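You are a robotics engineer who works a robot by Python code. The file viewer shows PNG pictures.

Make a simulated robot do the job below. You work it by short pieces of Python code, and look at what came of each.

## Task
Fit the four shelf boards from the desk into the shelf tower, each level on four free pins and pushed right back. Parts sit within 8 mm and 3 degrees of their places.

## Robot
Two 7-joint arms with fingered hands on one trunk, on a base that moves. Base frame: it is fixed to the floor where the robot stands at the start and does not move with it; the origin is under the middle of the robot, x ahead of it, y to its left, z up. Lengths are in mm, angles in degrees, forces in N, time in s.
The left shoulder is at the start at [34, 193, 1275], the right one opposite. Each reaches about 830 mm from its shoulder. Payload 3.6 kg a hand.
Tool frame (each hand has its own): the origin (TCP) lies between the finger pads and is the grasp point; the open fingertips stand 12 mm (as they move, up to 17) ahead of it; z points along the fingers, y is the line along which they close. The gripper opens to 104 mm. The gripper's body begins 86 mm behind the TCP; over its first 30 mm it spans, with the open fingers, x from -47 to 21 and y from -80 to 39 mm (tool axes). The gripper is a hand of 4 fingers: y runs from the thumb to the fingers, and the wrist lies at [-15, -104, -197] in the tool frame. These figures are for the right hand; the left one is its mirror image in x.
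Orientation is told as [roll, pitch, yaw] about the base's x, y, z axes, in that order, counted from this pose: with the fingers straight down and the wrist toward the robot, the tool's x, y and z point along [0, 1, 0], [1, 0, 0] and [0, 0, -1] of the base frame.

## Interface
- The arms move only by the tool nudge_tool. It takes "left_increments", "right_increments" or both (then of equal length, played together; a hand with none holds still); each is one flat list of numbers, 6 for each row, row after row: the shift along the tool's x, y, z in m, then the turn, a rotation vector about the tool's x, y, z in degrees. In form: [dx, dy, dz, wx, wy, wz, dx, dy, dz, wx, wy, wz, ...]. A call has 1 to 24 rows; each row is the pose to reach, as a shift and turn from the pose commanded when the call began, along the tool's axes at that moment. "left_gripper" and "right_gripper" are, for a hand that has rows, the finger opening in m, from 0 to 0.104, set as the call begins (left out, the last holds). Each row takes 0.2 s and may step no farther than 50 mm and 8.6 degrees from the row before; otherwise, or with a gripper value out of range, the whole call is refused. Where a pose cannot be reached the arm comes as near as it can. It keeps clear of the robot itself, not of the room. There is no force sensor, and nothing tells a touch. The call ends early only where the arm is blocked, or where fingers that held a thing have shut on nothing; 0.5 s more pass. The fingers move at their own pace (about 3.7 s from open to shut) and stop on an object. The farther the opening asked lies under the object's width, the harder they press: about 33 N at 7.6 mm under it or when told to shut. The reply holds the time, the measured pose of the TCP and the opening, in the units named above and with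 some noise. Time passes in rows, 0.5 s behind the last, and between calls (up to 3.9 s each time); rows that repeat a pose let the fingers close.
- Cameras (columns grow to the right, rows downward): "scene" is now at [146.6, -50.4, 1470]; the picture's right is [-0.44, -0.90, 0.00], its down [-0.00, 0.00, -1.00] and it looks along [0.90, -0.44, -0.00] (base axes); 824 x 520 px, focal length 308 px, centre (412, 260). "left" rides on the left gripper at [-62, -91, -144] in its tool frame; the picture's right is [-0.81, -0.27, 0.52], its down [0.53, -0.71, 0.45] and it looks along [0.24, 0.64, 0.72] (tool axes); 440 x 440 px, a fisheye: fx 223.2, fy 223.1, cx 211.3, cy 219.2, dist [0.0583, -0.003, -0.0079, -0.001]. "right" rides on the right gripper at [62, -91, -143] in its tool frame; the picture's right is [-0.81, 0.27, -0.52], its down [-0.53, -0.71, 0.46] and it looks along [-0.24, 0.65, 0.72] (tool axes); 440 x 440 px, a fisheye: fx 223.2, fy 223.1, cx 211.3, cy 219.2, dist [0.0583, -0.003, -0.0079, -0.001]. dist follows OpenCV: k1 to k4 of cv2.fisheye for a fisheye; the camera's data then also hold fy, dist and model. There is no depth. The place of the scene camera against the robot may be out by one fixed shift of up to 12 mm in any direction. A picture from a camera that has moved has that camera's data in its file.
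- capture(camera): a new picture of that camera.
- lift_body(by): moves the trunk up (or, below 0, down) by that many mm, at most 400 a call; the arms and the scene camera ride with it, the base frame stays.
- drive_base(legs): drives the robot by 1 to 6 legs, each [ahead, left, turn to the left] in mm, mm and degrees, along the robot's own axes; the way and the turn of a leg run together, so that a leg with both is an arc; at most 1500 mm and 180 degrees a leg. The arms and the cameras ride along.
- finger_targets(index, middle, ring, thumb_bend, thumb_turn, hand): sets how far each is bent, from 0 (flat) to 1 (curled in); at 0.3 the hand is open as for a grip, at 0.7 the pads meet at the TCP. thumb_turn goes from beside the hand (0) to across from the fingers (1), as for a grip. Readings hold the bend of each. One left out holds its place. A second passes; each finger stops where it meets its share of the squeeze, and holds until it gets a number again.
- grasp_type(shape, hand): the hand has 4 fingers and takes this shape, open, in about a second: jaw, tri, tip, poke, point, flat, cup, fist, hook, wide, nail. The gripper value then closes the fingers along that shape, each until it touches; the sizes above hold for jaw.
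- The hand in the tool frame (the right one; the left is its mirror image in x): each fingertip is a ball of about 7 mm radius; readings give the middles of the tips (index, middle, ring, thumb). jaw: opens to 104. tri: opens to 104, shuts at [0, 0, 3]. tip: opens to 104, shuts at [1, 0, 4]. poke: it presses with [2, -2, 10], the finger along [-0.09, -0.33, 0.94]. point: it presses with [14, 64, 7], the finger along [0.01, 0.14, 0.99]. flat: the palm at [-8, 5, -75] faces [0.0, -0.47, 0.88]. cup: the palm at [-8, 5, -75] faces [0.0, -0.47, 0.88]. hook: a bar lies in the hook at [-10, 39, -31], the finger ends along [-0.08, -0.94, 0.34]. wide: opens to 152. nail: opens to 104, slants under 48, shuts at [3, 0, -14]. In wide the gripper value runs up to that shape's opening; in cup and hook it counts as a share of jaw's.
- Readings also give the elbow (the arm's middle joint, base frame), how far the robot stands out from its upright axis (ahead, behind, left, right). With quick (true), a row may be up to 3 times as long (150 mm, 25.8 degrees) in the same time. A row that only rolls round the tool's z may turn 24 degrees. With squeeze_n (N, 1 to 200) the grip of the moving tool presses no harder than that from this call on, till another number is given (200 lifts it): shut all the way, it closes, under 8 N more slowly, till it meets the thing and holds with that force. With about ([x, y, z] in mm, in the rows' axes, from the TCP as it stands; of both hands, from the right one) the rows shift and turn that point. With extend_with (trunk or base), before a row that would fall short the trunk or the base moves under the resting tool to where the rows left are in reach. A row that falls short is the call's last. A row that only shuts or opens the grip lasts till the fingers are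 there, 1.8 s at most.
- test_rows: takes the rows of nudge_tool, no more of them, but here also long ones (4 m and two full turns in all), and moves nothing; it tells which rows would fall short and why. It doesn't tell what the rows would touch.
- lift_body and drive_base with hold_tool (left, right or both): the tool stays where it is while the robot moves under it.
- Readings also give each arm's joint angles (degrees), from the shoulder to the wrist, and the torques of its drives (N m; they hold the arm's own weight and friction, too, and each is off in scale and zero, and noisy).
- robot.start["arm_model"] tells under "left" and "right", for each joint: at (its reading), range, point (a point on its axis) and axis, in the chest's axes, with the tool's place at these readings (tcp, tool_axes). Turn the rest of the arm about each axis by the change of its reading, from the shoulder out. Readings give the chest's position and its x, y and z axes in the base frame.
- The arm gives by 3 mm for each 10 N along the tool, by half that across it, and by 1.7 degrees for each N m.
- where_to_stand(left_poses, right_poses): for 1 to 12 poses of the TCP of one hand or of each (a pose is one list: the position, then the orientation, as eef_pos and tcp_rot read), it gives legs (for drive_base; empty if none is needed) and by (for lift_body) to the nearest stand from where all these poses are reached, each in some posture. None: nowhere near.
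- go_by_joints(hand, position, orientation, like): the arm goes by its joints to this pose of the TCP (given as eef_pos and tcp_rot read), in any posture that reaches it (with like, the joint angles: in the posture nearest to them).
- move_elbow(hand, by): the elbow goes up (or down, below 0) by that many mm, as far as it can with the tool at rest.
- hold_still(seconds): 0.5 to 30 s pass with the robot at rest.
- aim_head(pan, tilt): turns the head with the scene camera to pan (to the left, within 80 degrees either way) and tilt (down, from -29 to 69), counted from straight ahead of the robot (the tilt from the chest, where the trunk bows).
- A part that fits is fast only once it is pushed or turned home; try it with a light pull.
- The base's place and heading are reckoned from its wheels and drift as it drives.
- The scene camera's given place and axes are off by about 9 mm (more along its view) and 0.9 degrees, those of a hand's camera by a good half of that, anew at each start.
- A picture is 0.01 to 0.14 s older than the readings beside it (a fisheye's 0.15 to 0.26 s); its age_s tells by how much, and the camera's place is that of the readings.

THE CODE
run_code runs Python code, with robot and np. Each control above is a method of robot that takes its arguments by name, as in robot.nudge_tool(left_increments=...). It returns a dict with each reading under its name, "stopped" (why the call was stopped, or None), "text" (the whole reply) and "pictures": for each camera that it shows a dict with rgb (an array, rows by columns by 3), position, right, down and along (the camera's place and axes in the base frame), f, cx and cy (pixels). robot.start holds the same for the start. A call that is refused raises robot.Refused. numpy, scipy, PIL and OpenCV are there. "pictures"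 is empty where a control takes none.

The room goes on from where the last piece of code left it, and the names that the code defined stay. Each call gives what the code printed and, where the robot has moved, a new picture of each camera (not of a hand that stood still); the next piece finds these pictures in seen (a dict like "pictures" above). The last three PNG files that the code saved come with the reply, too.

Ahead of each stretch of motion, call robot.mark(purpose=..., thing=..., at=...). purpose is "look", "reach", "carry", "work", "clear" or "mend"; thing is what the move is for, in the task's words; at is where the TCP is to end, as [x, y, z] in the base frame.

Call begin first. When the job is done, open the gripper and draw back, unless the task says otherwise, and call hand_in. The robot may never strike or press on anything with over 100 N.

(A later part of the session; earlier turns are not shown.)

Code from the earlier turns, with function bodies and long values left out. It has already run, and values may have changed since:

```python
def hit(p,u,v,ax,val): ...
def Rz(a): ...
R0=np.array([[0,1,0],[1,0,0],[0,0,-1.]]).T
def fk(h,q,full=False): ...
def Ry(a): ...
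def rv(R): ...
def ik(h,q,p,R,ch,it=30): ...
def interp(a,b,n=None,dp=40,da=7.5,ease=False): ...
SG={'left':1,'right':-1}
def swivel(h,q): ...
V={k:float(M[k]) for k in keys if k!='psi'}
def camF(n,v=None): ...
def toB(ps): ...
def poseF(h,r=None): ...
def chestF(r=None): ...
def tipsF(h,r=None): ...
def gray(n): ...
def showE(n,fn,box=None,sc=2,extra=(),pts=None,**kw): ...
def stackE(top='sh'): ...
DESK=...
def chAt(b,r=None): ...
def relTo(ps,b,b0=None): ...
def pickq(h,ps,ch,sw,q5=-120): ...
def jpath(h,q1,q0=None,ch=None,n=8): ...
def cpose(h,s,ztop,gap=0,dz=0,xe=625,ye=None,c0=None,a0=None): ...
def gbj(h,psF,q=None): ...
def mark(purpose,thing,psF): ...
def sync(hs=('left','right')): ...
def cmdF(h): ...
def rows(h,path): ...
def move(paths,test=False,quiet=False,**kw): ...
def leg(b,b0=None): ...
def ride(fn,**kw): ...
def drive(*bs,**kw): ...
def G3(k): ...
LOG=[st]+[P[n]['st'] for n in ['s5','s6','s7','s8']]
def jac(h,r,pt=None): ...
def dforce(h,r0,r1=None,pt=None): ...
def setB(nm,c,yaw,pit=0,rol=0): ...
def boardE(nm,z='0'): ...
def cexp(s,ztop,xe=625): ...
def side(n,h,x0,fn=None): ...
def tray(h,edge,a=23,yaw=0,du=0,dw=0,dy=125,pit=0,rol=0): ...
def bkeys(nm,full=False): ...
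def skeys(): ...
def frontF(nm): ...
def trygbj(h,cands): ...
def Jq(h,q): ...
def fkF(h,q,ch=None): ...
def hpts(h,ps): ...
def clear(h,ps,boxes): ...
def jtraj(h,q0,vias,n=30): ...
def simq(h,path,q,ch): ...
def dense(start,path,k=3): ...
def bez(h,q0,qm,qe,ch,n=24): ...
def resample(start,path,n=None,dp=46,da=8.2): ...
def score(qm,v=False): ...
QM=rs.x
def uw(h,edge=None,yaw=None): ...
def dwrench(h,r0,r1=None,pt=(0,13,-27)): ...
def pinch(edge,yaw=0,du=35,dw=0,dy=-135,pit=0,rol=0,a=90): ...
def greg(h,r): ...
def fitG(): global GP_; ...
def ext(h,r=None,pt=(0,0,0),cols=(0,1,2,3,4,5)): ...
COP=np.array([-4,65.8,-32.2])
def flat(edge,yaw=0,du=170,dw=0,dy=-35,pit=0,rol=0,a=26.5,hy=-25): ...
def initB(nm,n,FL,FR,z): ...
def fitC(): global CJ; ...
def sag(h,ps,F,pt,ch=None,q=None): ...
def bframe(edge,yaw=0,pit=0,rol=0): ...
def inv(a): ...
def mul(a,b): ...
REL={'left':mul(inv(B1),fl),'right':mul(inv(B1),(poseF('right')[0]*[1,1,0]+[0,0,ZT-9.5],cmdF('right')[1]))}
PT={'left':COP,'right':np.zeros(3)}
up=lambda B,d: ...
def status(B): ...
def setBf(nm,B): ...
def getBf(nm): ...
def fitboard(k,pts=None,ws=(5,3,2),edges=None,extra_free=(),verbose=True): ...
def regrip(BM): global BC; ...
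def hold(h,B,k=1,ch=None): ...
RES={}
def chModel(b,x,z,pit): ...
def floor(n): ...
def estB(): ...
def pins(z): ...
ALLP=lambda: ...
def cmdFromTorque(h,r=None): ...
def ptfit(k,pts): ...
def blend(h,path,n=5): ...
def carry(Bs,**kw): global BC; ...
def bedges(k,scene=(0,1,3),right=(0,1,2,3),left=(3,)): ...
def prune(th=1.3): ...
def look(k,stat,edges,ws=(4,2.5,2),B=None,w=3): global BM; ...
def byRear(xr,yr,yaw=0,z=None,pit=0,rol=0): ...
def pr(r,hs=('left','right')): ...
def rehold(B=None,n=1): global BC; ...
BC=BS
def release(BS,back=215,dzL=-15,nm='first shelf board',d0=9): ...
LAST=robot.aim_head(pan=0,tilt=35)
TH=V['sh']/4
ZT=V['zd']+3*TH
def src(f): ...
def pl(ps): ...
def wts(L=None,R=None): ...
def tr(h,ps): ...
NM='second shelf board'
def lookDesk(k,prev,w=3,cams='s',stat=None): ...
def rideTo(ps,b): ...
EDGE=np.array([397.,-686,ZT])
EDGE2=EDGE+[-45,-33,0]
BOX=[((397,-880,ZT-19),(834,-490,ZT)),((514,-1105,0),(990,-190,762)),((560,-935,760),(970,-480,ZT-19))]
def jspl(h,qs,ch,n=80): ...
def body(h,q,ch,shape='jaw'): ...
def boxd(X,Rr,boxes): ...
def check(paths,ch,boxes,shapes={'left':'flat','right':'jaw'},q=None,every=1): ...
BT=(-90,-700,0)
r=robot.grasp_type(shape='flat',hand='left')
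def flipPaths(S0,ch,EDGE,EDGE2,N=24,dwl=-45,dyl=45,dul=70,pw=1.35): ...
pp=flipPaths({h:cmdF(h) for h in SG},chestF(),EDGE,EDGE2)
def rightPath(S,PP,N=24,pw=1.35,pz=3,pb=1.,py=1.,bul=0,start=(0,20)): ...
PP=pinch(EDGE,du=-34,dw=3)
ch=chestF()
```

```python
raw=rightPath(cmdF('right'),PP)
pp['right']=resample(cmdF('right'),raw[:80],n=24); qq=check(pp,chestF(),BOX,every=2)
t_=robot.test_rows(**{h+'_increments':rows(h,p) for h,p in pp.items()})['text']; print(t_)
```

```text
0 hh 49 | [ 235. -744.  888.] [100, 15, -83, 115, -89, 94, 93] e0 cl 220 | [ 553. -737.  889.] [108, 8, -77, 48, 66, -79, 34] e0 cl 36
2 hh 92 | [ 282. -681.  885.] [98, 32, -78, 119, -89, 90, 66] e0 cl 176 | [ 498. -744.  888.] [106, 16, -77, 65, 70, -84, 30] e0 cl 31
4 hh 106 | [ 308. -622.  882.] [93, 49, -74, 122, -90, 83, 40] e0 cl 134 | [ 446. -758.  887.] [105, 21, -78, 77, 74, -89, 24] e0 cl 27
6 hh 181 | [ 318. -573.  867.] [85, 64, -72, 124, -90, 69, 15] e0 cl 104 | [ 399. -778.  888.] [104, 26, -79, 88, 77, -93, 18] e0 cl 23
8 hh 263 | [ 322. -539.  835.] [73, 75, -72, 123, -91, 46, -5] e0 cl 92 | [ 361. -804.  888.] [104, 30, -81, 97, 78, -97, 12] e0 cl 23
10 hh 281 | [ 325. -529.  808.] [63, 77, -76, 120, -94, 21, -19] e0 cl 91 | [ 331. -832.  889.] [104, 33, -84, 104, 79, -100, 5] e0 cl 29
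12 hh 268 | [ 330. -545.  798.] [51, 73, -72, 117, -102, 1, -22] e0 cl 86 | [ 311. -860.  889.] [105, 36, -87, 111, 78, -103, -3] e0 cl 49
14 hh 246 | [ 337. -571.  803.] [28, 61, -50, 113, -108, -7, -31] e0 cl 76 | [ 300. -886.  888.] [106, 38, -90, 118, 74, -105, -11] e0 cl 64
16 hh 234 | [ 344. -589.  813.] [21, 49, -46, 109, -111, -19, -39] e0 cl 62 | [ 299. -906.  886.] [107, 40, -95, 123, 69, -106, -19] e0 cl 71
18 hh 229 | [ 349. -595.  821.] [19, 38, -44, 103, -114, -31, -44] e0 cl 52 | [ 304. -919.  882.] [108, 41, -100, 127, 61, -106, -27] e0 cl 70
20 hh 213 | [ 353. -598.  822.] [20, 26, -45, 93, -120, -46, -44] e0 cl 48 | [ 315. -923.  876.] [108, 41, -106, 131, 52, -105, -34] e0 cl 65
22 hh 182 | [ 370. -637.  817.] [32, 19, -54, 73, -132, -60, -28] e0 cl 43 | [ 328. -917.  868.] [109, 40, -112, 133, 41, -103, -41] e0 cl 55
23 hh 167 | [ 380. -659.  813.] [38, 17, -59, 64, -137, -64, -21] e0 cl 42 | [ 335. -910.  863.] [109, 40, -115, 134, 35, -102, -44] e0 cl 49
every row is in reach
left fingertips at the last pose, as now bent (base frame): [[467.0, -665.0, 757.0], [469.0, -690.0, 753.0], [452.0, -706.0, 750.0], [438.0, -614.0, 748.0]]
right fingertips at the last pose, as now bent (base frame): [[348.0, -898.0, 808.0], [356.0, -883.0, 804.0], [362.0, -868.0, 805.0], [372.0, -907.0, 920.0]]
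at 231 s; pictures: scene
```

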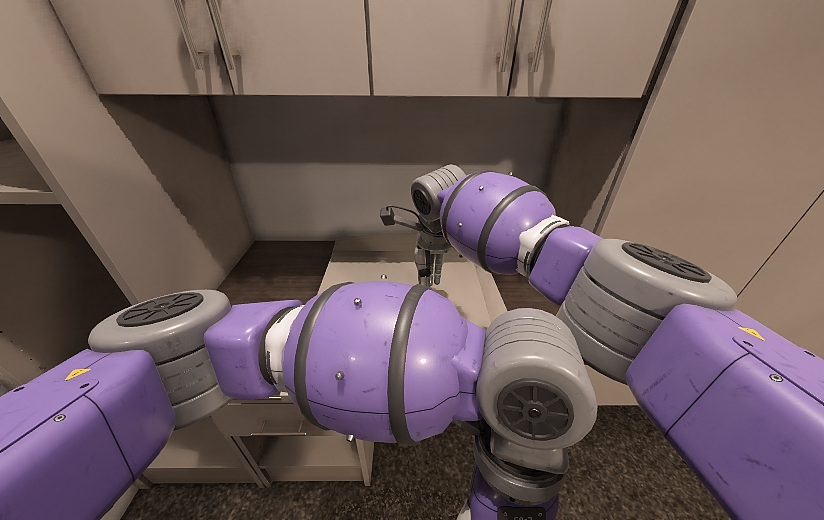

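```python
r=move(pp,right_gripper=0.06); LOG.append(r); FLIP2=pp
if not r['stopped']:
    by=885-r['right_elbow'][2]; print('elbow by',by)
    r=robot.move_elbow(hand='right',by=float(by)); pr(r,['right']); sync(); LOG.append(r)
c,yw=lookDesk(47,([615,-686,ZT],0),w=3,cams='s')
showE('s47','a.png',sc=2,extra=DESK+boardE('b47'))
```

```text
left [394.5, -646.3, 810.6] [179.7, 26.2, -23.5] w 0.0 flat [0.01, 0.0, 0.0, 0.7, 0.0] [[-10.9, 93.2, -20.7], [11.5, 106.7, -18.1], [34.3, 97.5, -23.8], [-39.3, 56.1, -46.9]]
   q [40.4, 17.8, -63.5, 63.0, -132.6, -66.6, -21.8] tau [7.83, 0.44, 1.67, 5.4, -0.31, -1.05, -0.19] elb [66.0, -433.4, 867.8]
right [357.4, -898.6, 861.4] [0.9, 76.2, 146.7] w 60.7 jaw [0.47, 0.47, 0.47, 0.47, 1.0] [[6.8, 37.5, 4.2], [-10.1, 37.0, 4.4], [-27.3, 38.5, -0.1], [-0.6, -38.1, 2.7]]
   q [114.2, 37.0, -122.0, 133.7, 37.1, -99.0, -38.7] tau [12.99, 0.73, 5.11, 1.69, -0.22, -0.53, -0.03] elb [267.7, -1052.9, 1128.3]
t 236.0 trunk [-397.0, 139.0] base [-74.9, -700.0, 1.3] chest [-19.6, -697.8, 1174.1] [0.879, 0.0198, -0.4765] out [554.0, 260.0, 342.0, 434.0]
EXTRA {"left joints allow a turn about the tool's z of": [60.0, -70.0], "right joints allow a turn about the tool's z of": [290.0, -90.0]}
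   lag left [-1.2 -0.6 -2.3] [-0.4 -0.2 -0.2]
   lag right [-1.2 -0.8 -1.2] [-0.3 -0.  -0. ]
elbow by -243.29999999999995
right [357.3, -898.9, 861.5] [0.7, 76.0, 146.4] w 60.7 jaw [0.47, 0.47, 0.47, 0.47, 1.0] [[6.8, 37.5, 4.2], [-10.1, 37.0, 4.4], [-27.3, 38.5, -0.1], [-0.6, -38.1, 2.7]]
   q [69.2, 42.1, -73.5, 133.7, 13.6, -115.4, -73.7] tau [10.72, 2.02, 4.54, 3.22, -0.54, -0.21, 0.02] elb [174.2, -1075.0, 976.1]
t 237.6 trunk [-397.0, 139.0] base [-74.9, -700.0, 1.3] chest [-19.6, -697.7, 1173.9] [0.8788, 0.0197, -0.4767] out [554.0, 260.0, 342.0, 450.0]
EXTRA {'right hand out of reach, approached as far as the arm can': 'row 1'}
a12=1.81±0.1 tx12=-6.51±1.5 ty12=0.09±1.7
rms {'s47': 0.17}
[(8, -0.09), (16, 0.26), (16, -0.1), (16, -0.01), (16, 0.11), (16, -0.12), (16, 0.02)]
b47x=613.52±0.6 b47y=-684.29±0.6 b47yaw=-0.11±0.2
rms {'s47': 0.39}
[(24, -0.24), (24, -0.21), (24, 0.18), (17, 0.77)] base [ -90.495 -697.578   -0.513] front [ 396.  -683.9  818.8]
at 238 s; pictures: scene, right, left, a.png
```

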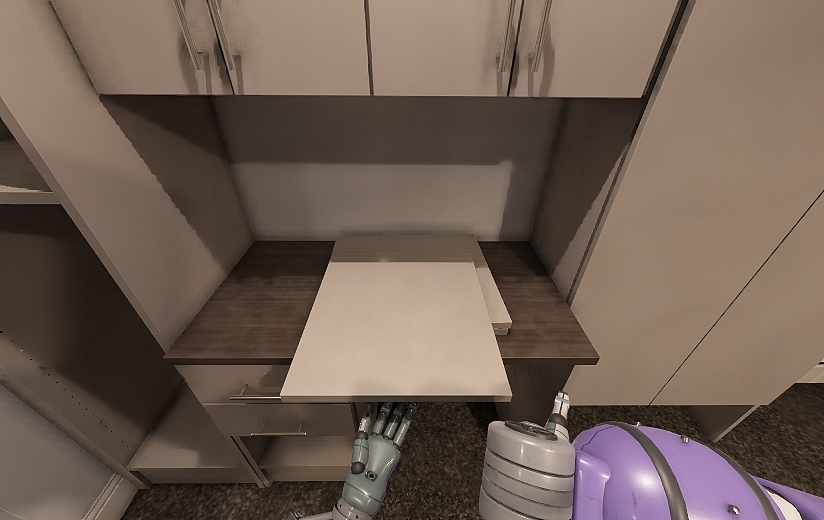

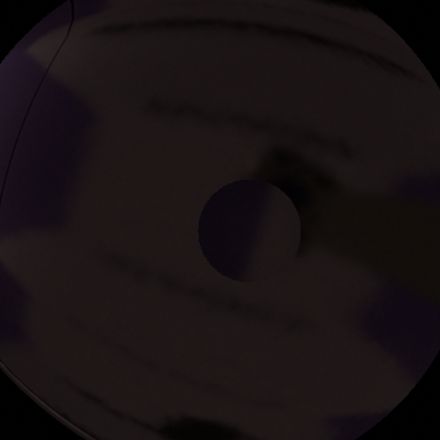

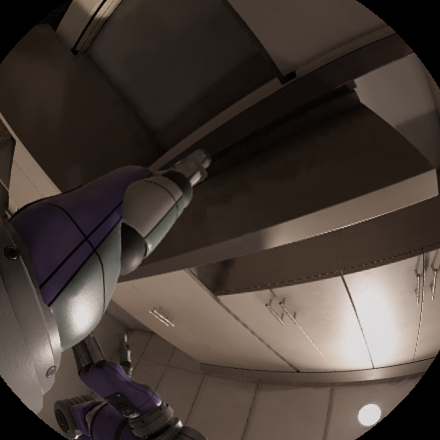

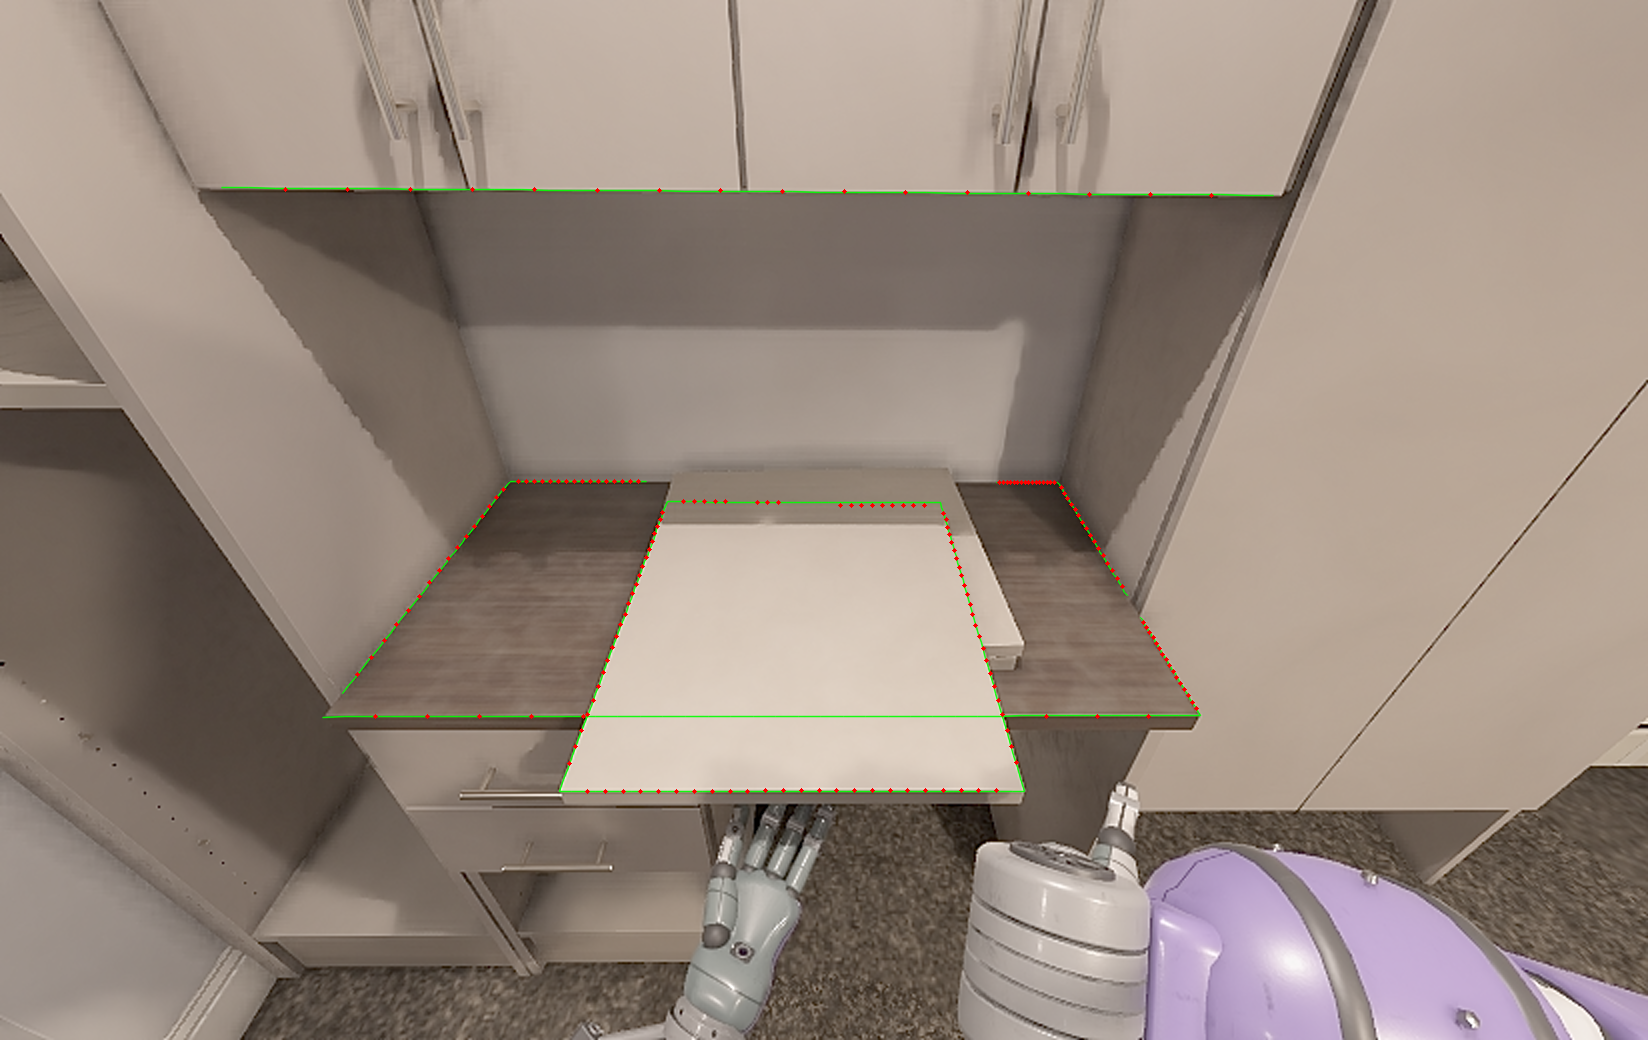

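```python
cf=camF('s47'); z3_=ZT-TH
print([hit(cf,u/2-.25,v/2-.25,2,z3_).round(0) for u,v in ((1022,645),(947,468),(675,472))])
EDGE=frontF('b47'); EDGE2=EDGE+[-45,-33,0]; ch=chestF()
PP=pinch(EDGE,du=-34,dw=3)
raw2=interp(cmdF('right'),PP,n=20)
# keep clear of the board's corner on the way round
raw2=[(p+[-8*np.sin(np.pi*(i+1)/20),0,-12*np.sin(np.pi*(i+1)/20)],R) for i,(p,R) in enumerate(raw2)]
pR=resample(cmdF('right'),raw2,da=7)+[pinch(EDGE,du=d,dw=w) for d,w in ((-10,1),(15,0),(30,0),(35,0))]
pL=interp(cmdF('left'),flat(EDGE2,du=110,dy=25,dw=-14),n=len(pR),ease=True)
pp={'left':pL,'right':pR}; check(pp,ch,BOX); move(pp,test=True)
```

```text
[array([ 577., -927.,  800.]), array([ 960., -911.,  800.]), array([ 945., -480.,  800.])]
0 hh 153 | [ 381. -659.  811.] [40, 18, -63, 63, -132, -66, -22] e0 cl 44 | [ 336. -895.  847.] [68, 43, -79, 134, 7, -110, -75] e0 cl 50
1 hh 140 | [ 384. -661.  814.] [41, 18, -63, 64, -132, -66, -22] e0 cl 41 | [ 337. -880.  835.] [68, 43, -83, 133, 1, -105, -77] e0 cl 53
2 hh 123 | [ 389. -663.  817.] [41, 18, -63, 64, -132, -65, -23] e0 cl 38 | [ 341. -864.  825.] [68, 43, -87, 132, -4, -100, -79] e0 cl 55
3 hh 104 | [ 394. -665.  822.] [42, 18, -63, 65, -132, -64, -23] e0 cl 33 | [ 346. -849.  818.] [68, 43, -90, 130, -9, -95, -81] e0 cl 56
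4 hh 86 | [ 400. -668.  827.] [42, 17, -63, 65, -131, -63, -23] e0 cl 28 | [ 354. -834.  814.] [69, 43, -93, 129, -12, -90, -83] e0 cl 53
5 hh 69 | [ 405. -670.  832.] [43, 17, -62, 66, -131, -62, -24] e0 cl 23 | [ 362. -819.  812.] [70, 44, -95, 127, -16, -84, -85] e0 cl 48
6 hh 63 | [ 411. -673.  837.] [43, 17, -62, 66, -131, -61, -24] e0 cl 18 | [ 386. -819.  810.] [72, 43, -94, 123, -13, -81, -85] e0 cl 41
7 hh 62 | [ 415. -675.  840.] [44, 17, -62, 67, -131, -60, -24] e0 cl 15 | [ 411. -819.  809.] [74, 42, -93, 120, -10, -78, -86] e0 cl 41
8 hh 60 | [ 418. -676.  843.] [44, 17, -62, 67, -130, -59, -25] e0 cl 12 | [ 426. -819.  809.] [75, 41, -92, 117, -8, -76, -87] e0 cl 41
9 hh 57 | [ 419. -677.  844.] [44, 17, -62, 67, -130, -59, -25] e0 cl 11 | [ 431. -819.  809.] [75, 41, -92, 116, -8, -75, -87] e0 cl 36
every row is in reach
left fingertips at the last pose, as now bent (base frame): [[506.0, -682.0, 789.0], [509.0, -707.0, 781.0], [492.0, -724.0, 780.0], [477.0, -638.0, 779.0]]
right fingertips at the last pose, as now bent (base frame): [[456.0, -809.0, 773.0], [455.0, -793.0, 773.0], [451.0, -777.0, 772.0], [454.0, -804.0, 848.0]]
at 238 s; pictures: scene
```

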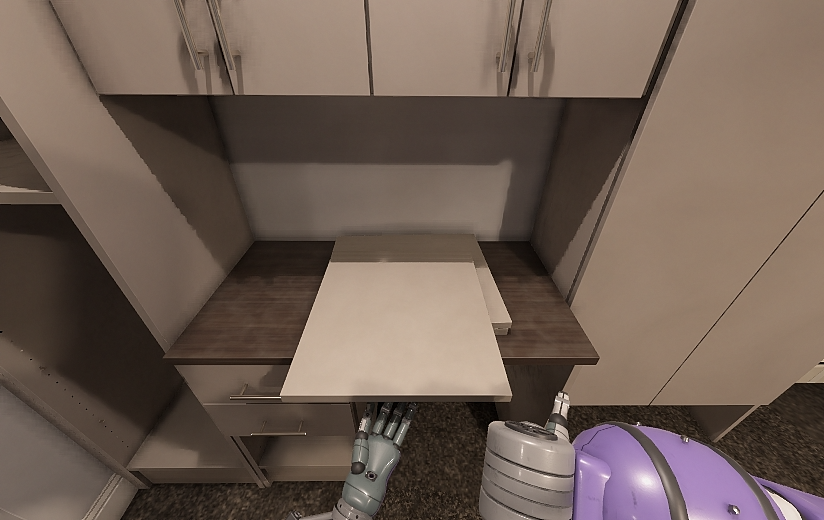

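```python
pp['left']=interp(cmdF('left'),flat(EDGE2,du=110,dy=25,dw=-18),n=len(pR),ease=True)
r=move(pp); LOG.append(r)
def camgap(h,q):
    pp_,RR,pts,_=fk(h,q,True); c=pp_+RR@[-SG[h]*62,-91,-143]; a=pts[3]-pts[5]; a/=np.linalg.norm(a); d=c-pts[5]; return round(float(d@a)),round(float(np.linalg.norm(d-(d@a)*a)))
print(camgap('right',r['right_joint angles']),camgap('right',LOG[-2]['right_joint angles']),swivel('right',r['right_joint angles']))
for sw in (40,60,75,90):
    q=pickq('right',pinch(EDGE2),chestF(),sw,q5=-20); print(sw,q.round(0),camgap('right',q))
G3(48)
```

```text
left [434.6, -664.2, 841.5] [-179.9, 26.5, -23.1] w 0.0 flat [0.01, 0.0, 0.0, 0.7, 0.0] [[-10.7, 92.3, -20.7], [11.5, 106.7, -18.1], [34.3, 97.5, -23.8], [-39.3, 56.1, -46.9]]
   q [44.2, 16.7, -61.8, 66.1, -130.3, -59.6, -24.3] tau [10.02, -0.69, 1.81, 5.62, -0.41, -1.03, -0.13] elb [88.1, -437.0, 872.2]
right [451.3, -802.4, 810.1] [-150.8, 89.5, 31.2] w 60.7 jaw [0.47, 0.47, 0.47, 0.47, 1.0] [[6.8, 37.5, 4.2], [-10.1, 37.0, 4.4], [-27.3, 38.5, -0.1], [-0.6, -38.1, 2.7]]
   q [74.2, 40.8, -90.5, 116.2, -8.3, -74.9, -87.7] tau [11.56, 1.97, 5.31, 3.3, -0.71, -0.02, -0.06] elb [188.0, -1068.4, 982.4]
t 240.0 trunk [-397.0, 139.0] base [-74.9, -700.0, 1.3] chest [-19.6, -697.7, 1173.9] [0.8788, 0.0197, -0.4768] out [593.0, 260.0, 336.0, 435.0]
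EXTRA {"left joints allow a turn about the tool's z of": [60.0, -70.0], "right joints allow a turn about the tool's z of": [190.0, -110.0]}
   lag left [ 1.  -1.2  1.6] [ 0.1 -0.   0. ]
   lag right [1.3 2.3 0.8] [ 0.2 -0.4  0.2]
(55, 78) (93, 21) 90.40637094312987
40 [  21.   27.  -32.  125.  -17.  -63. -134.] (8, 95)
60 [  34.   40.  -50.  125.  -17.  -68. -115.] (32, 90)
75 [  49.   47.  -68.  125.  -16.  -72. -101.] (46, 83)
90 [ 68.  49. -90. 125. -14. -76. -87.] (56, 77)
at 240 s; pictures: scene, right, left
```

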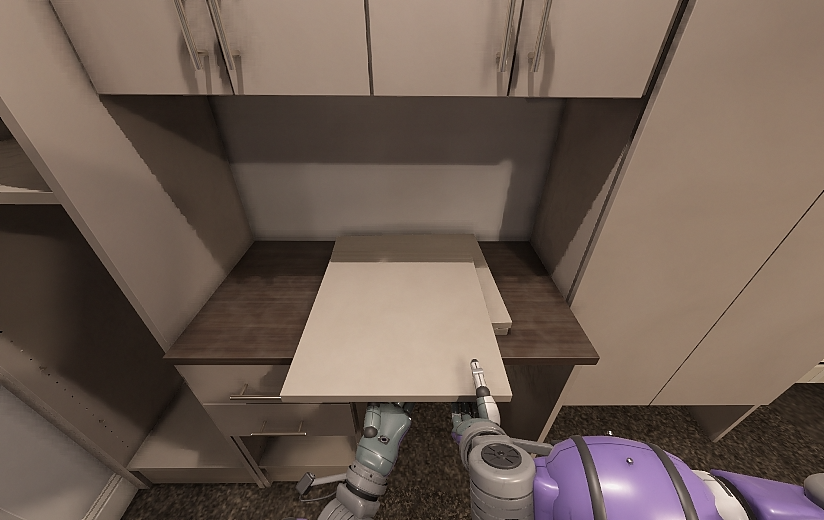

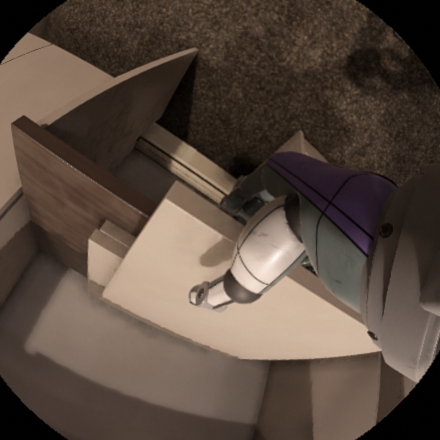

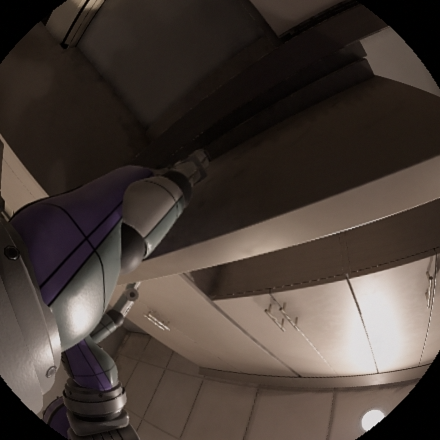

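```python
r=robot.move_elbow(hand='right',by=-115.); pr(r,['right']); sync(); LOG.append(r)
r=move({'right':[pinch(EDGE)]},right_gripper=0.0); R_p=r
print(r['right_width'],ext('right'))
if 12<r['right_width']<23:
    FW=flat(EDGE2,du=162,dy=-41,dw=-11)
    pp={'right':interp(pinch(EDGE),pinch(EDGE2,dw=1),n=8,ease=True),'left':interp(cmdF('left'),FW,n=8,ease=True)}
    check(pp,chestF(),BOX[1:],every=3); move(pp,test=True)
```

```text
right [450.9, -802.8, 810.2] [-152.6, 89.7, 29.4] w 60.7 jaw [0.47, 0.47, 0.47, 0.47, 1.0] [[6.8, 37.5, 4.2], [-10.1, 37.0, 4.4], [-27.3, 38.5, -0.1], [-0.6, -38.1, 2.7]]
   q [33.3, 24.2, -39.7, 116.2, -16.6, -65.6, -130.1] tau [7.56, 0.95, 2.75, 5.06, -0.61, 0.59, 0.01] elb [49.8, -999.5, 875.6]
t 241.6 trunk [-397.0, 139.0] base [-74.9, -699.9, 1.3] chest [-19.8, -697.5, 1174.2] [0.8791, 0.0196, -0.4763] out [593.0, 260.0, 336.0, 376.0]
right [450.9, -804.3, 809.5] [-36.7, 89.7, 145.2] w 50.6 jaw [0.5, 0.51, 0.51, 0.5, 1.0] [[5.4, 33.8, 3.5], [-11.2, 31.6, 3.9], [-26.1, 31.7, -0.2], [-0.3, -31.7, 2.6]]
   q [33.4, 24.7, -39.7, 116.6, -15.9, -66.1, -130.2] tau [8.3, 1.23, 2.84, 5.25, -0.54, 0.44, 0.0] elb [51.6, -1002.6, 875.5]
t 242.2 trunk [-397.0, 139.0] base [-74.9, -700.0, 1.3] chest [-19.6, -697.8, 1174.1] [0.8789, 0.0197, -0.4765] out [593.0, 260.0, 336.0, 379.0]
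EXTRA {"right joints allow a turn about the tool's z of": [360.0, -110.0]}
   lag right [0.8 0.4 0.2] [0.2 0.2 0.1]
50.6 [ 1.72  1.63 -0.31 -0.15  0.16 -0.38]
at 242 s; pictures: scene, right
```

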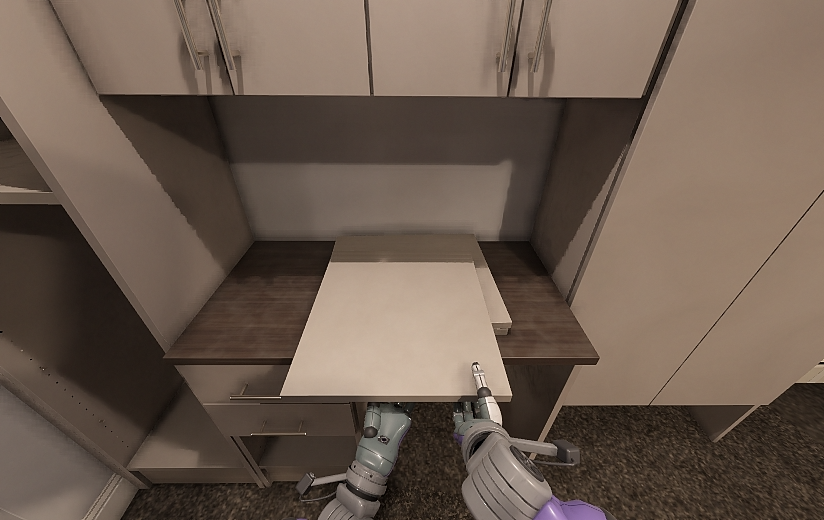

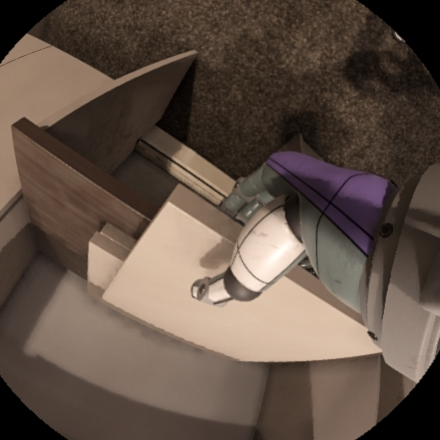

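```python
r=robot.capture(camera='right'); print(r.get('right_width'),r.get('t'))
if 'right_width' in r: pr(r,['right'])
FW=flat(EDGE2,du=162,dy=-41,dw=-11)
pp={'right':interp(pinch(EDGE),pinch(EDGE2,dw=1),n=8,ease=True),'left':interp(up(cmdF('left'),[0,0,6]),FW,n=8,ease=True)}
check(pp,chestF(),BOX[1:],every=1); move(pp,test=True)
```

```text
None None
0 hh 58 | [ 422. -680.  848.] [44, 17, -61, 67, -130, -59, -25] e0 cl 20 | [ 429. -820.  809.] [33, 25, -40, 117, -17, -66, -130] e0 cl 73
1 hh 56 | [ 428. -688.  847.] [45, 15, -62, 65, -130, -59, -25] e0 cl 17 | [ 424. -824.  809.] [32, 26, -40, 118, -17, -66, -130] e0 cl 78
2 hh 49 | [ 436. -698.  847.] [47, 13, -62, 62, -130, -59, -24] e0 cl 13 | [ 417. -829.  810.] [31, 27, -39, 119, -17, -66, -129] e0 cl 85
3 hh 46 | [ 445. -710.  847.] [48, 10, -62, 59, -130, -59, -24] e0 cl 12 | [ 408. -835.  810.] [29, 28, -39, 121, -17, -66, -129] e0 cl 94
4 hh 48 | [ 455. -722.  847.] [50, 7, -62, 55, -131, -59, -23] e0 cl 12 | [ 400. -841.  810.] [27, 30, -38, 122, -17, -65, -128] e0 cl 102
5 hh 53 | [ 463. -733.  847.] [52, 5, -63, 51, -131, -60, -22] e0 cl 10 | [ 393. -847.  810.] [26, 31, -38, 124, -17, -65, -128] e0 cl 109
6 hh 59 | [ 469. -740.  847.] [53, 3, -63, 47, -131, -60, -21] e0 cl 9 | [ 388. -850.  810.] [25, 32, -38, 125, -18, -65, -127] e0 cl 114
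7 hh 61 | [ 471. -743.  847.] [53, 2, -63, 46, -131, -61, -21] e0 cl 7 | [ 386. -852.  810.] [25, 32, -37, 125, -18, -65, -127] e0 cl 116
every row is in reach
left fingertips at the last pose, as now bent (base frame): [[561.0, -746.0, 786.0], [563.0, -771.0, 783.0], [545.0, -787.0, 782.0], [530.0, -701.0, 780.0]]
right fingertips at the last pose, as now bent (base frame): [[412.0, -846.0, 796.0], [410.0, -829.0, 795.0], [407.0, -813.0, 796.0], [410.0, -840.0, 829.0]]
at 243 s; pictures: scene, right
```

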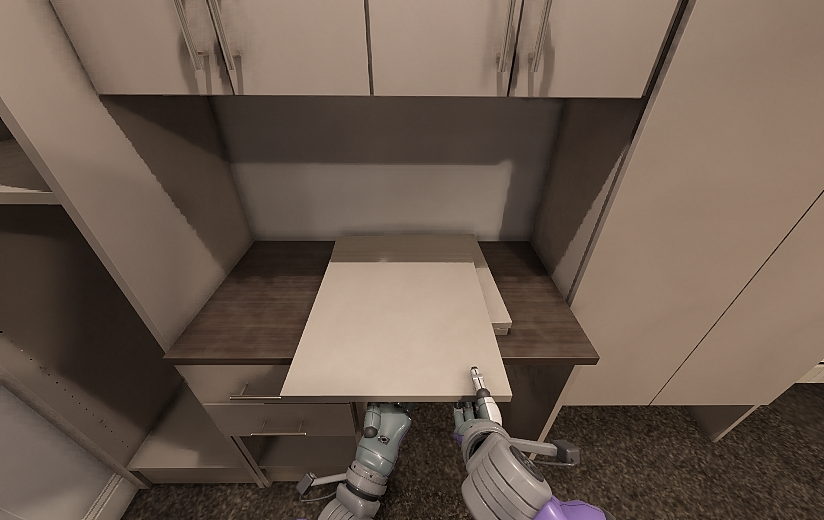

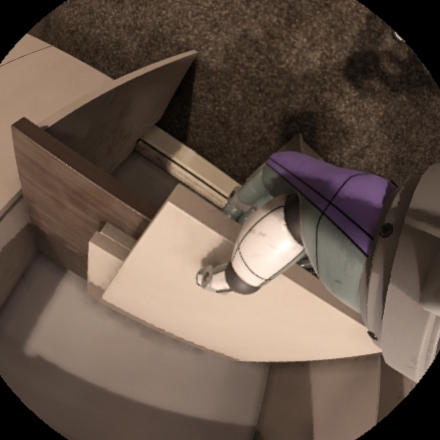

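```python
mark('carry',NM,pinch(EDGE2))
r=move(pp); LOG.append(r); print(ext('left',pt=COP),ext('right'))
c,yw=lookDesk(49,(EDGE2+[V['sw']/2,0,0],0),w=4,cams='s')
showE('s49','a.png',sc=2,extra=DESK+boardE('b49'))
B0=getBf('b49')
for h in SG: print(h,((tipsF(h)-B0[0])@B0[1]).round(1).tolist(), ((poseF(h)[0]+poseF(h)[1]@PT[h]-B0[0])@B0[1]).round(1))
```

```text
right [408.5, -839.0, 808.9] [-13.2, 89.5, 168.8] w 6.6 jaw [0.65, 0.66, 0.66, 0.64, 1.0] [[5.3, 12.4, 4.8], [-12.3, 12.3, 3.5], [-26.9, 12.8, 0.5], [0.0, -16.4, 3.7]]
   q [25.3, 32.3, -37.8, 124.8, -16.9, -64.8, -127.1] tau [5.41, 4.17, 4.7, 6.51, -1.17, -0.1, 0.19] elb [13.5, -1042.1, 889.2]
left [487.0, -725.1, 845.3] [-180.0, 26.5, -23.2] w 0.0 flat [0.01, 0.0, 0.0, 0.7, 0.0] [[-11.9, 92.8, -21.1], [11.5, 106.7, -18.1], [34.3, 97.5, -23.8], [-39.3, 56.1, -46.9]]
   q [53.5, 2.5, -63.1, 46.3, -130.9, -60.8, -20.9] tau [12.31, -3.62, 1.2, 5.69, -0.3, -0.95, -0.16] elb [139.6, -512.6, 885.7]
t 245.2 trunk [-397.0, 139.0] base [-74.9, -699.9, 1.3] chest [-19.1, -698.4, 1174.5] [0.8786, 0.0197, -0.4771] out [645.0, 260.0, 260.0, 419.0]
EXTRA {"left joints allow a turn about the tool's z of": [30.0, -50.0], "right joints allow a turn about the tool's z of": [360.0, -100.0]}
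   lag right [ 2.3  0.1 -1.4] [0.1 0.5 0.2]
   lag left [-0.6  2.2 -1.6] [ 0.  0. -0.]
[-3.01  1.63  4.21  0.48  1.18  0.01] [-5.34 -5.83  4.89  0.34  0.13  0.38]
a12=1.84±0.1 tx12=-7.10±1.5 ty12=-0.25±1.7
rms {'s49': 0.14}
[(8, -0.06), (16, 0.14), (16, -0.05), (16, -0.03), (15, 0.1), (16, -0.08), (16, 0.0)]
b49x=571.09±0.6 b49y=-714.39±0.5 b49yaw=0.05±0.2
rms {'s49': 0.15}
[(23, -0.1), (24, -0.19), (24, 0.05), (24, 0.16)] base [ -90.261 -697.109   -0.542] front [ 353.5 -714.6  818.8]
left [[188.7, -46.3, -33.7], [191.3, -73.4, -37.3], [171.8, -89.4, -38.3], [160.2, -2.7, -40.5]] [159.  -41.1 -31.6]
right [[39.5, -142.4, -22.3], [38.1, -124.8, -22.2], [35.1, -110.2, -22.6], [38.6, -137.1, 6.5]] [  34.8 -137.1   -9.9]
at 245 s; pictures: scene, right, left, a.png
```

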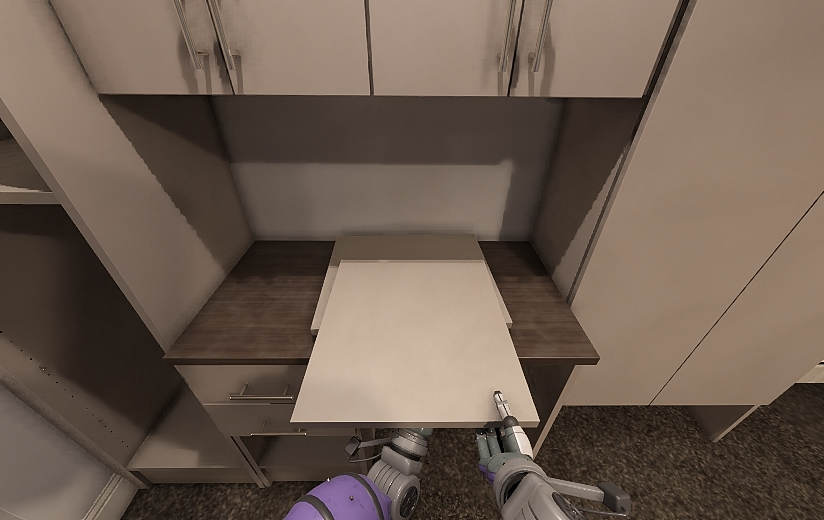

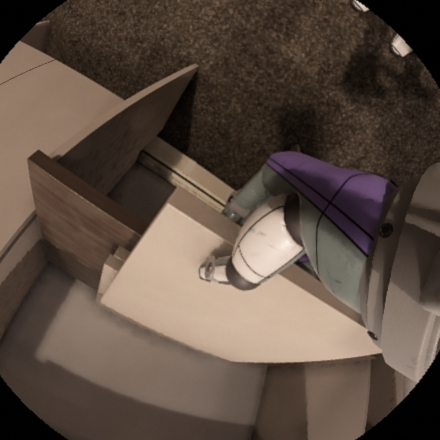

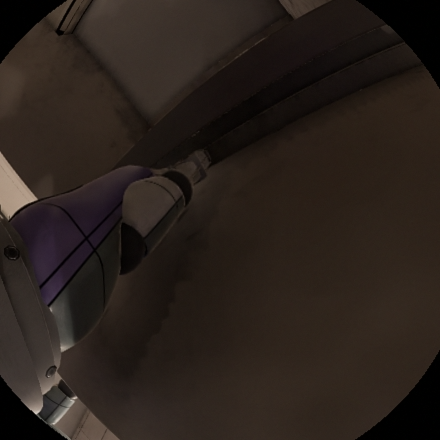

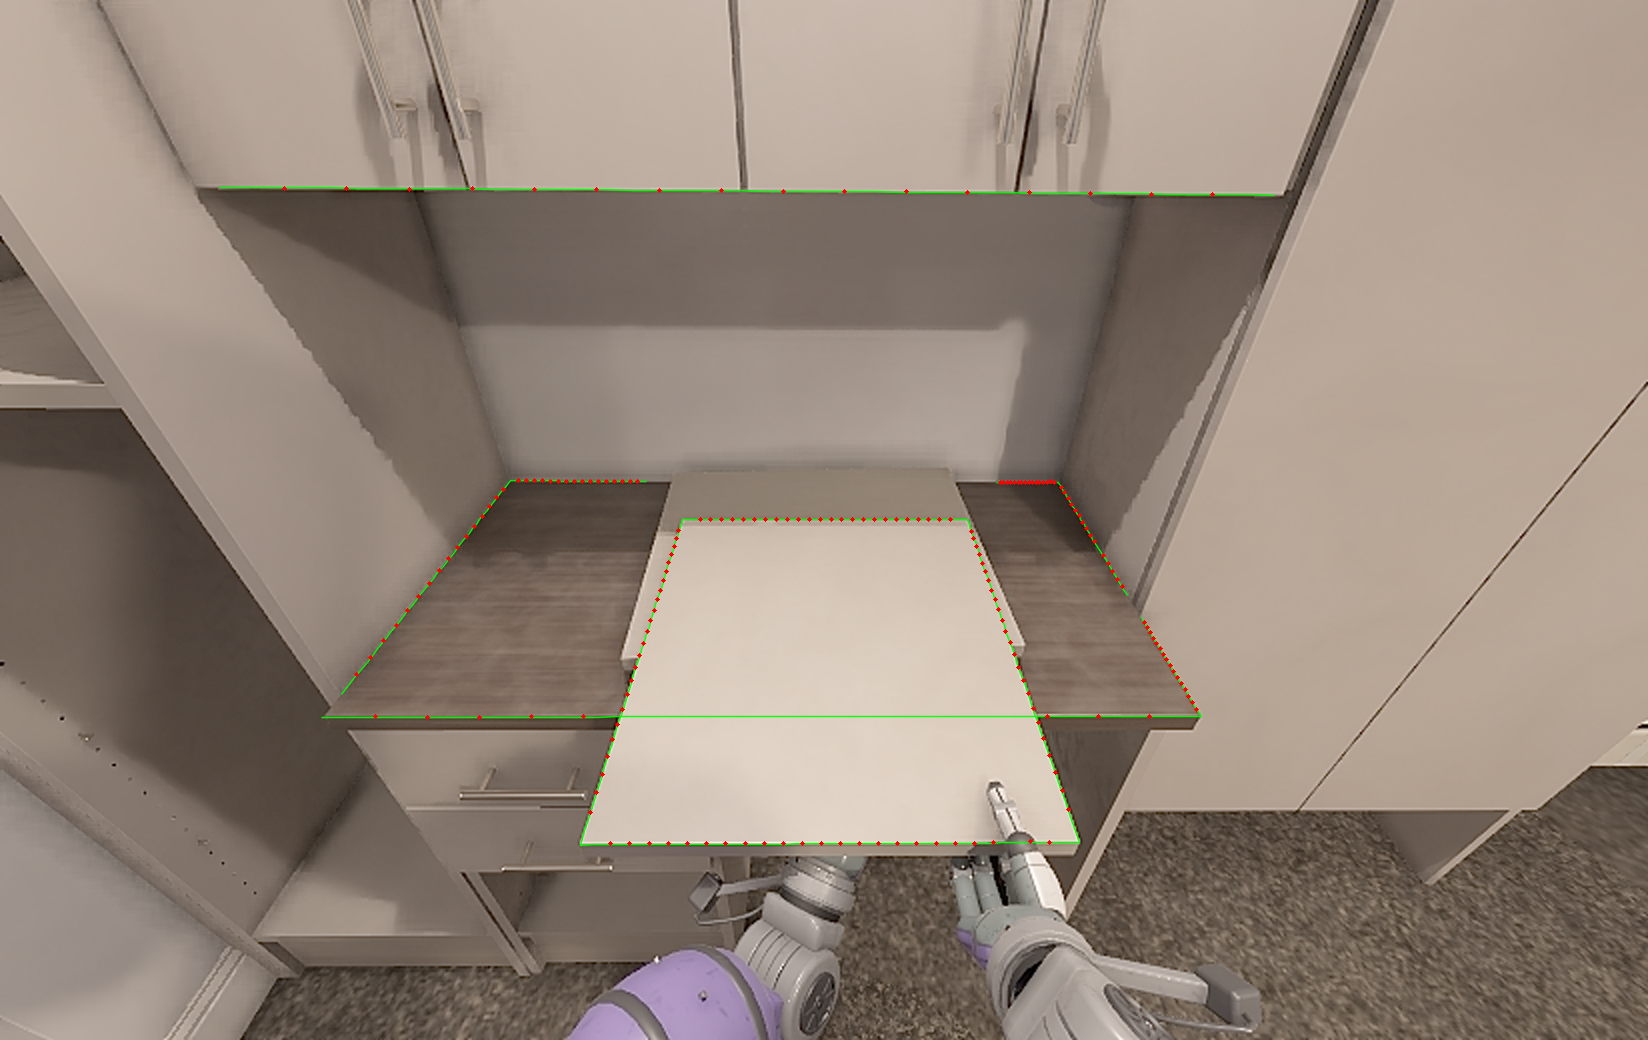

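```python
print('old RES',{h:(RES[h][0].round(1).tolist(),np.degrees(rv(RES[h][1])).round(1).tolist()) for h in SG}); REL1=dict(REL); RES1=dict(RES)
def liftoff(B0,du=166,dy=-39,dz=35,pit=-1.0):
    global BC
    REL['left']=flat([0,0,0],du=du,dy=dy,dw=2); m=mul(inv(B0),poseF('right')); REL['right']=(m[0]+[0,0,-4],m[1])
    for h in SG: RES[h]=(np.zeros(3),np.eye(3))
    yw=np.degrees(np.arctan2(B0[1][1,0],B0[1][0,0]))
    seq=[(0,0,0),(.3,0,0),(.6,1,.3),(.9,3,.6),(1,8,1),(1,17,1),(1,27,1),(1,dz-2,1),(1,dz,1)]
    Bs=[(k,bframe(B0[0]+[0,0,z],yw,pit*p)) for k,z,p in seq]; BC=Bs[-1][1]
    pp={h:[hold(h,B,k) for k,B in Bs] for h in SG}
    pp['right']=[up(p,[0,0,4*(1-k)]) for p,(k,B) in zip(pp['right'],Bs)]; pp['left'][0]=up(pp['left'][0],[0,0,-5])
    r=move(pp); status(BC); LOG.append(r); return r
r=liftoff(B0)
BM=look(50,{'s':DESK},bedges(50,scene=(0,1,2,3),left=()),ws=(7,4,2.5,2))
showE('s50','a.png',sc=2,extra=DESK+boardE('b50')); showE('r50','b.png',sc=2,extra=boardE('b50'))
```

```text
old RES {'left': ([-2.3, 0.6, -3.3], [-0.3, -0.8, -0.2]), 'right': ([-0.9, 2.0, -0.5], [0.1, -0.0, 0.0])}
left [494.2, -723.1, 898.2] [-179.6, 26.4, -23.0] w 0.0 flat [0.0, 0.0, 0.0, 0.7, 0.0] [[-11.5, 97.4, -25.4], [10.6, 107.4, -21.7], [32.0, 99.1, -24.9], [-39.4, 57.1, -45.7]]
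   q [51.6, 8.8, -59.3, 65.3, -126.8, -50.0, -30.1] tau [31.39, -10.5, 6.75, 19.86, -2.73, -8.22, -0.79] elb [130.0, -479.0, 881.6]
right [410.0, -839.7, 840.4] [150.3, 89.8, -27.6] w 5.5 jaw [0.68, 0.68, 0.68, 0.63, 1.0] [[4.4, 9.2, 3.6], [-11.2, 10.3, 4.0], [-27.7, 9.6, 0.0], [0.2, -17.7, 2.8]]
   q [26.6, 32.5, -36.2, 130.0, -14.2, -69.9, -130.2] tau [1.18, 3.5, 1.4, 1.79, 0.64, -1.06, 0.23] elb [20.3, -1039.8, 888.0]
t 247.5 trunk [-397.0, 139.0] base [-74.9, -700.0, 1.3] chest [-17.8, -696.9, 1173.1] [0.8778, 0.0197, -0.4787] out [653.0, 260.0, 293.0, 421.0]
EXTRA {"left joints allow a turn about the tool's z of": [50.0, -70.0], "right joints allow a turn about the tool's z of": [350.0, -100.0]}
   lag left [  0.8   0.2 -15.5] [ 1.1  3.3 -0.3]
   lag right [ 3.1 -1.1  4. ] [-0.3 -0.4  0.1]
left off [ 1.  -0.3  1.1] [ 0.3  0.8 -0.1] F [-2.82 -3.04 33.46 -0.8   0.43  2.31] tips [[197.7, -45.5, -25.0], [197.9, -70.0, -26.3], [180.8, -85.7, -25.3], [168.6, -1.1, -24.6]]
right off [ 1.2 -0.7 -0.1] [-0.2  0.3  0.1] F [-2.82 -1.45 -8.59  0.01 -0.07 -0.15] tips [[39.5, -142.3, -23.2], [39.8, -126.7, -24.4], [35.8, -110.2, -23.6], [39.1, -138.0, 3.7]]
a12=1.75±0.1 tx12=-6.24±1.4 ty12=0.64±1.7
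rms {'s50': 0.14}
[(22, 0.13), (17, 0.3), (24, -0.13), (24, -0.06), (14, -0.08), (24, -0.16), (24, 0.0), (19, 0.09)]
b50 front [ 353.1 -717.8  859.4] ypr ['0.39±0.11', '0.27±0.10', '1.71±0.13'] corners {'FL': [351.9, -526.1, 865.1], 'FR': [354.4, -909.6, 853.7], 'RL': [787.0, -523.1, 863.0], 'RR': [789.5, -906.6, 851.6]}
at 247 s; pictures: scene, right, left, a.png, b.png
```

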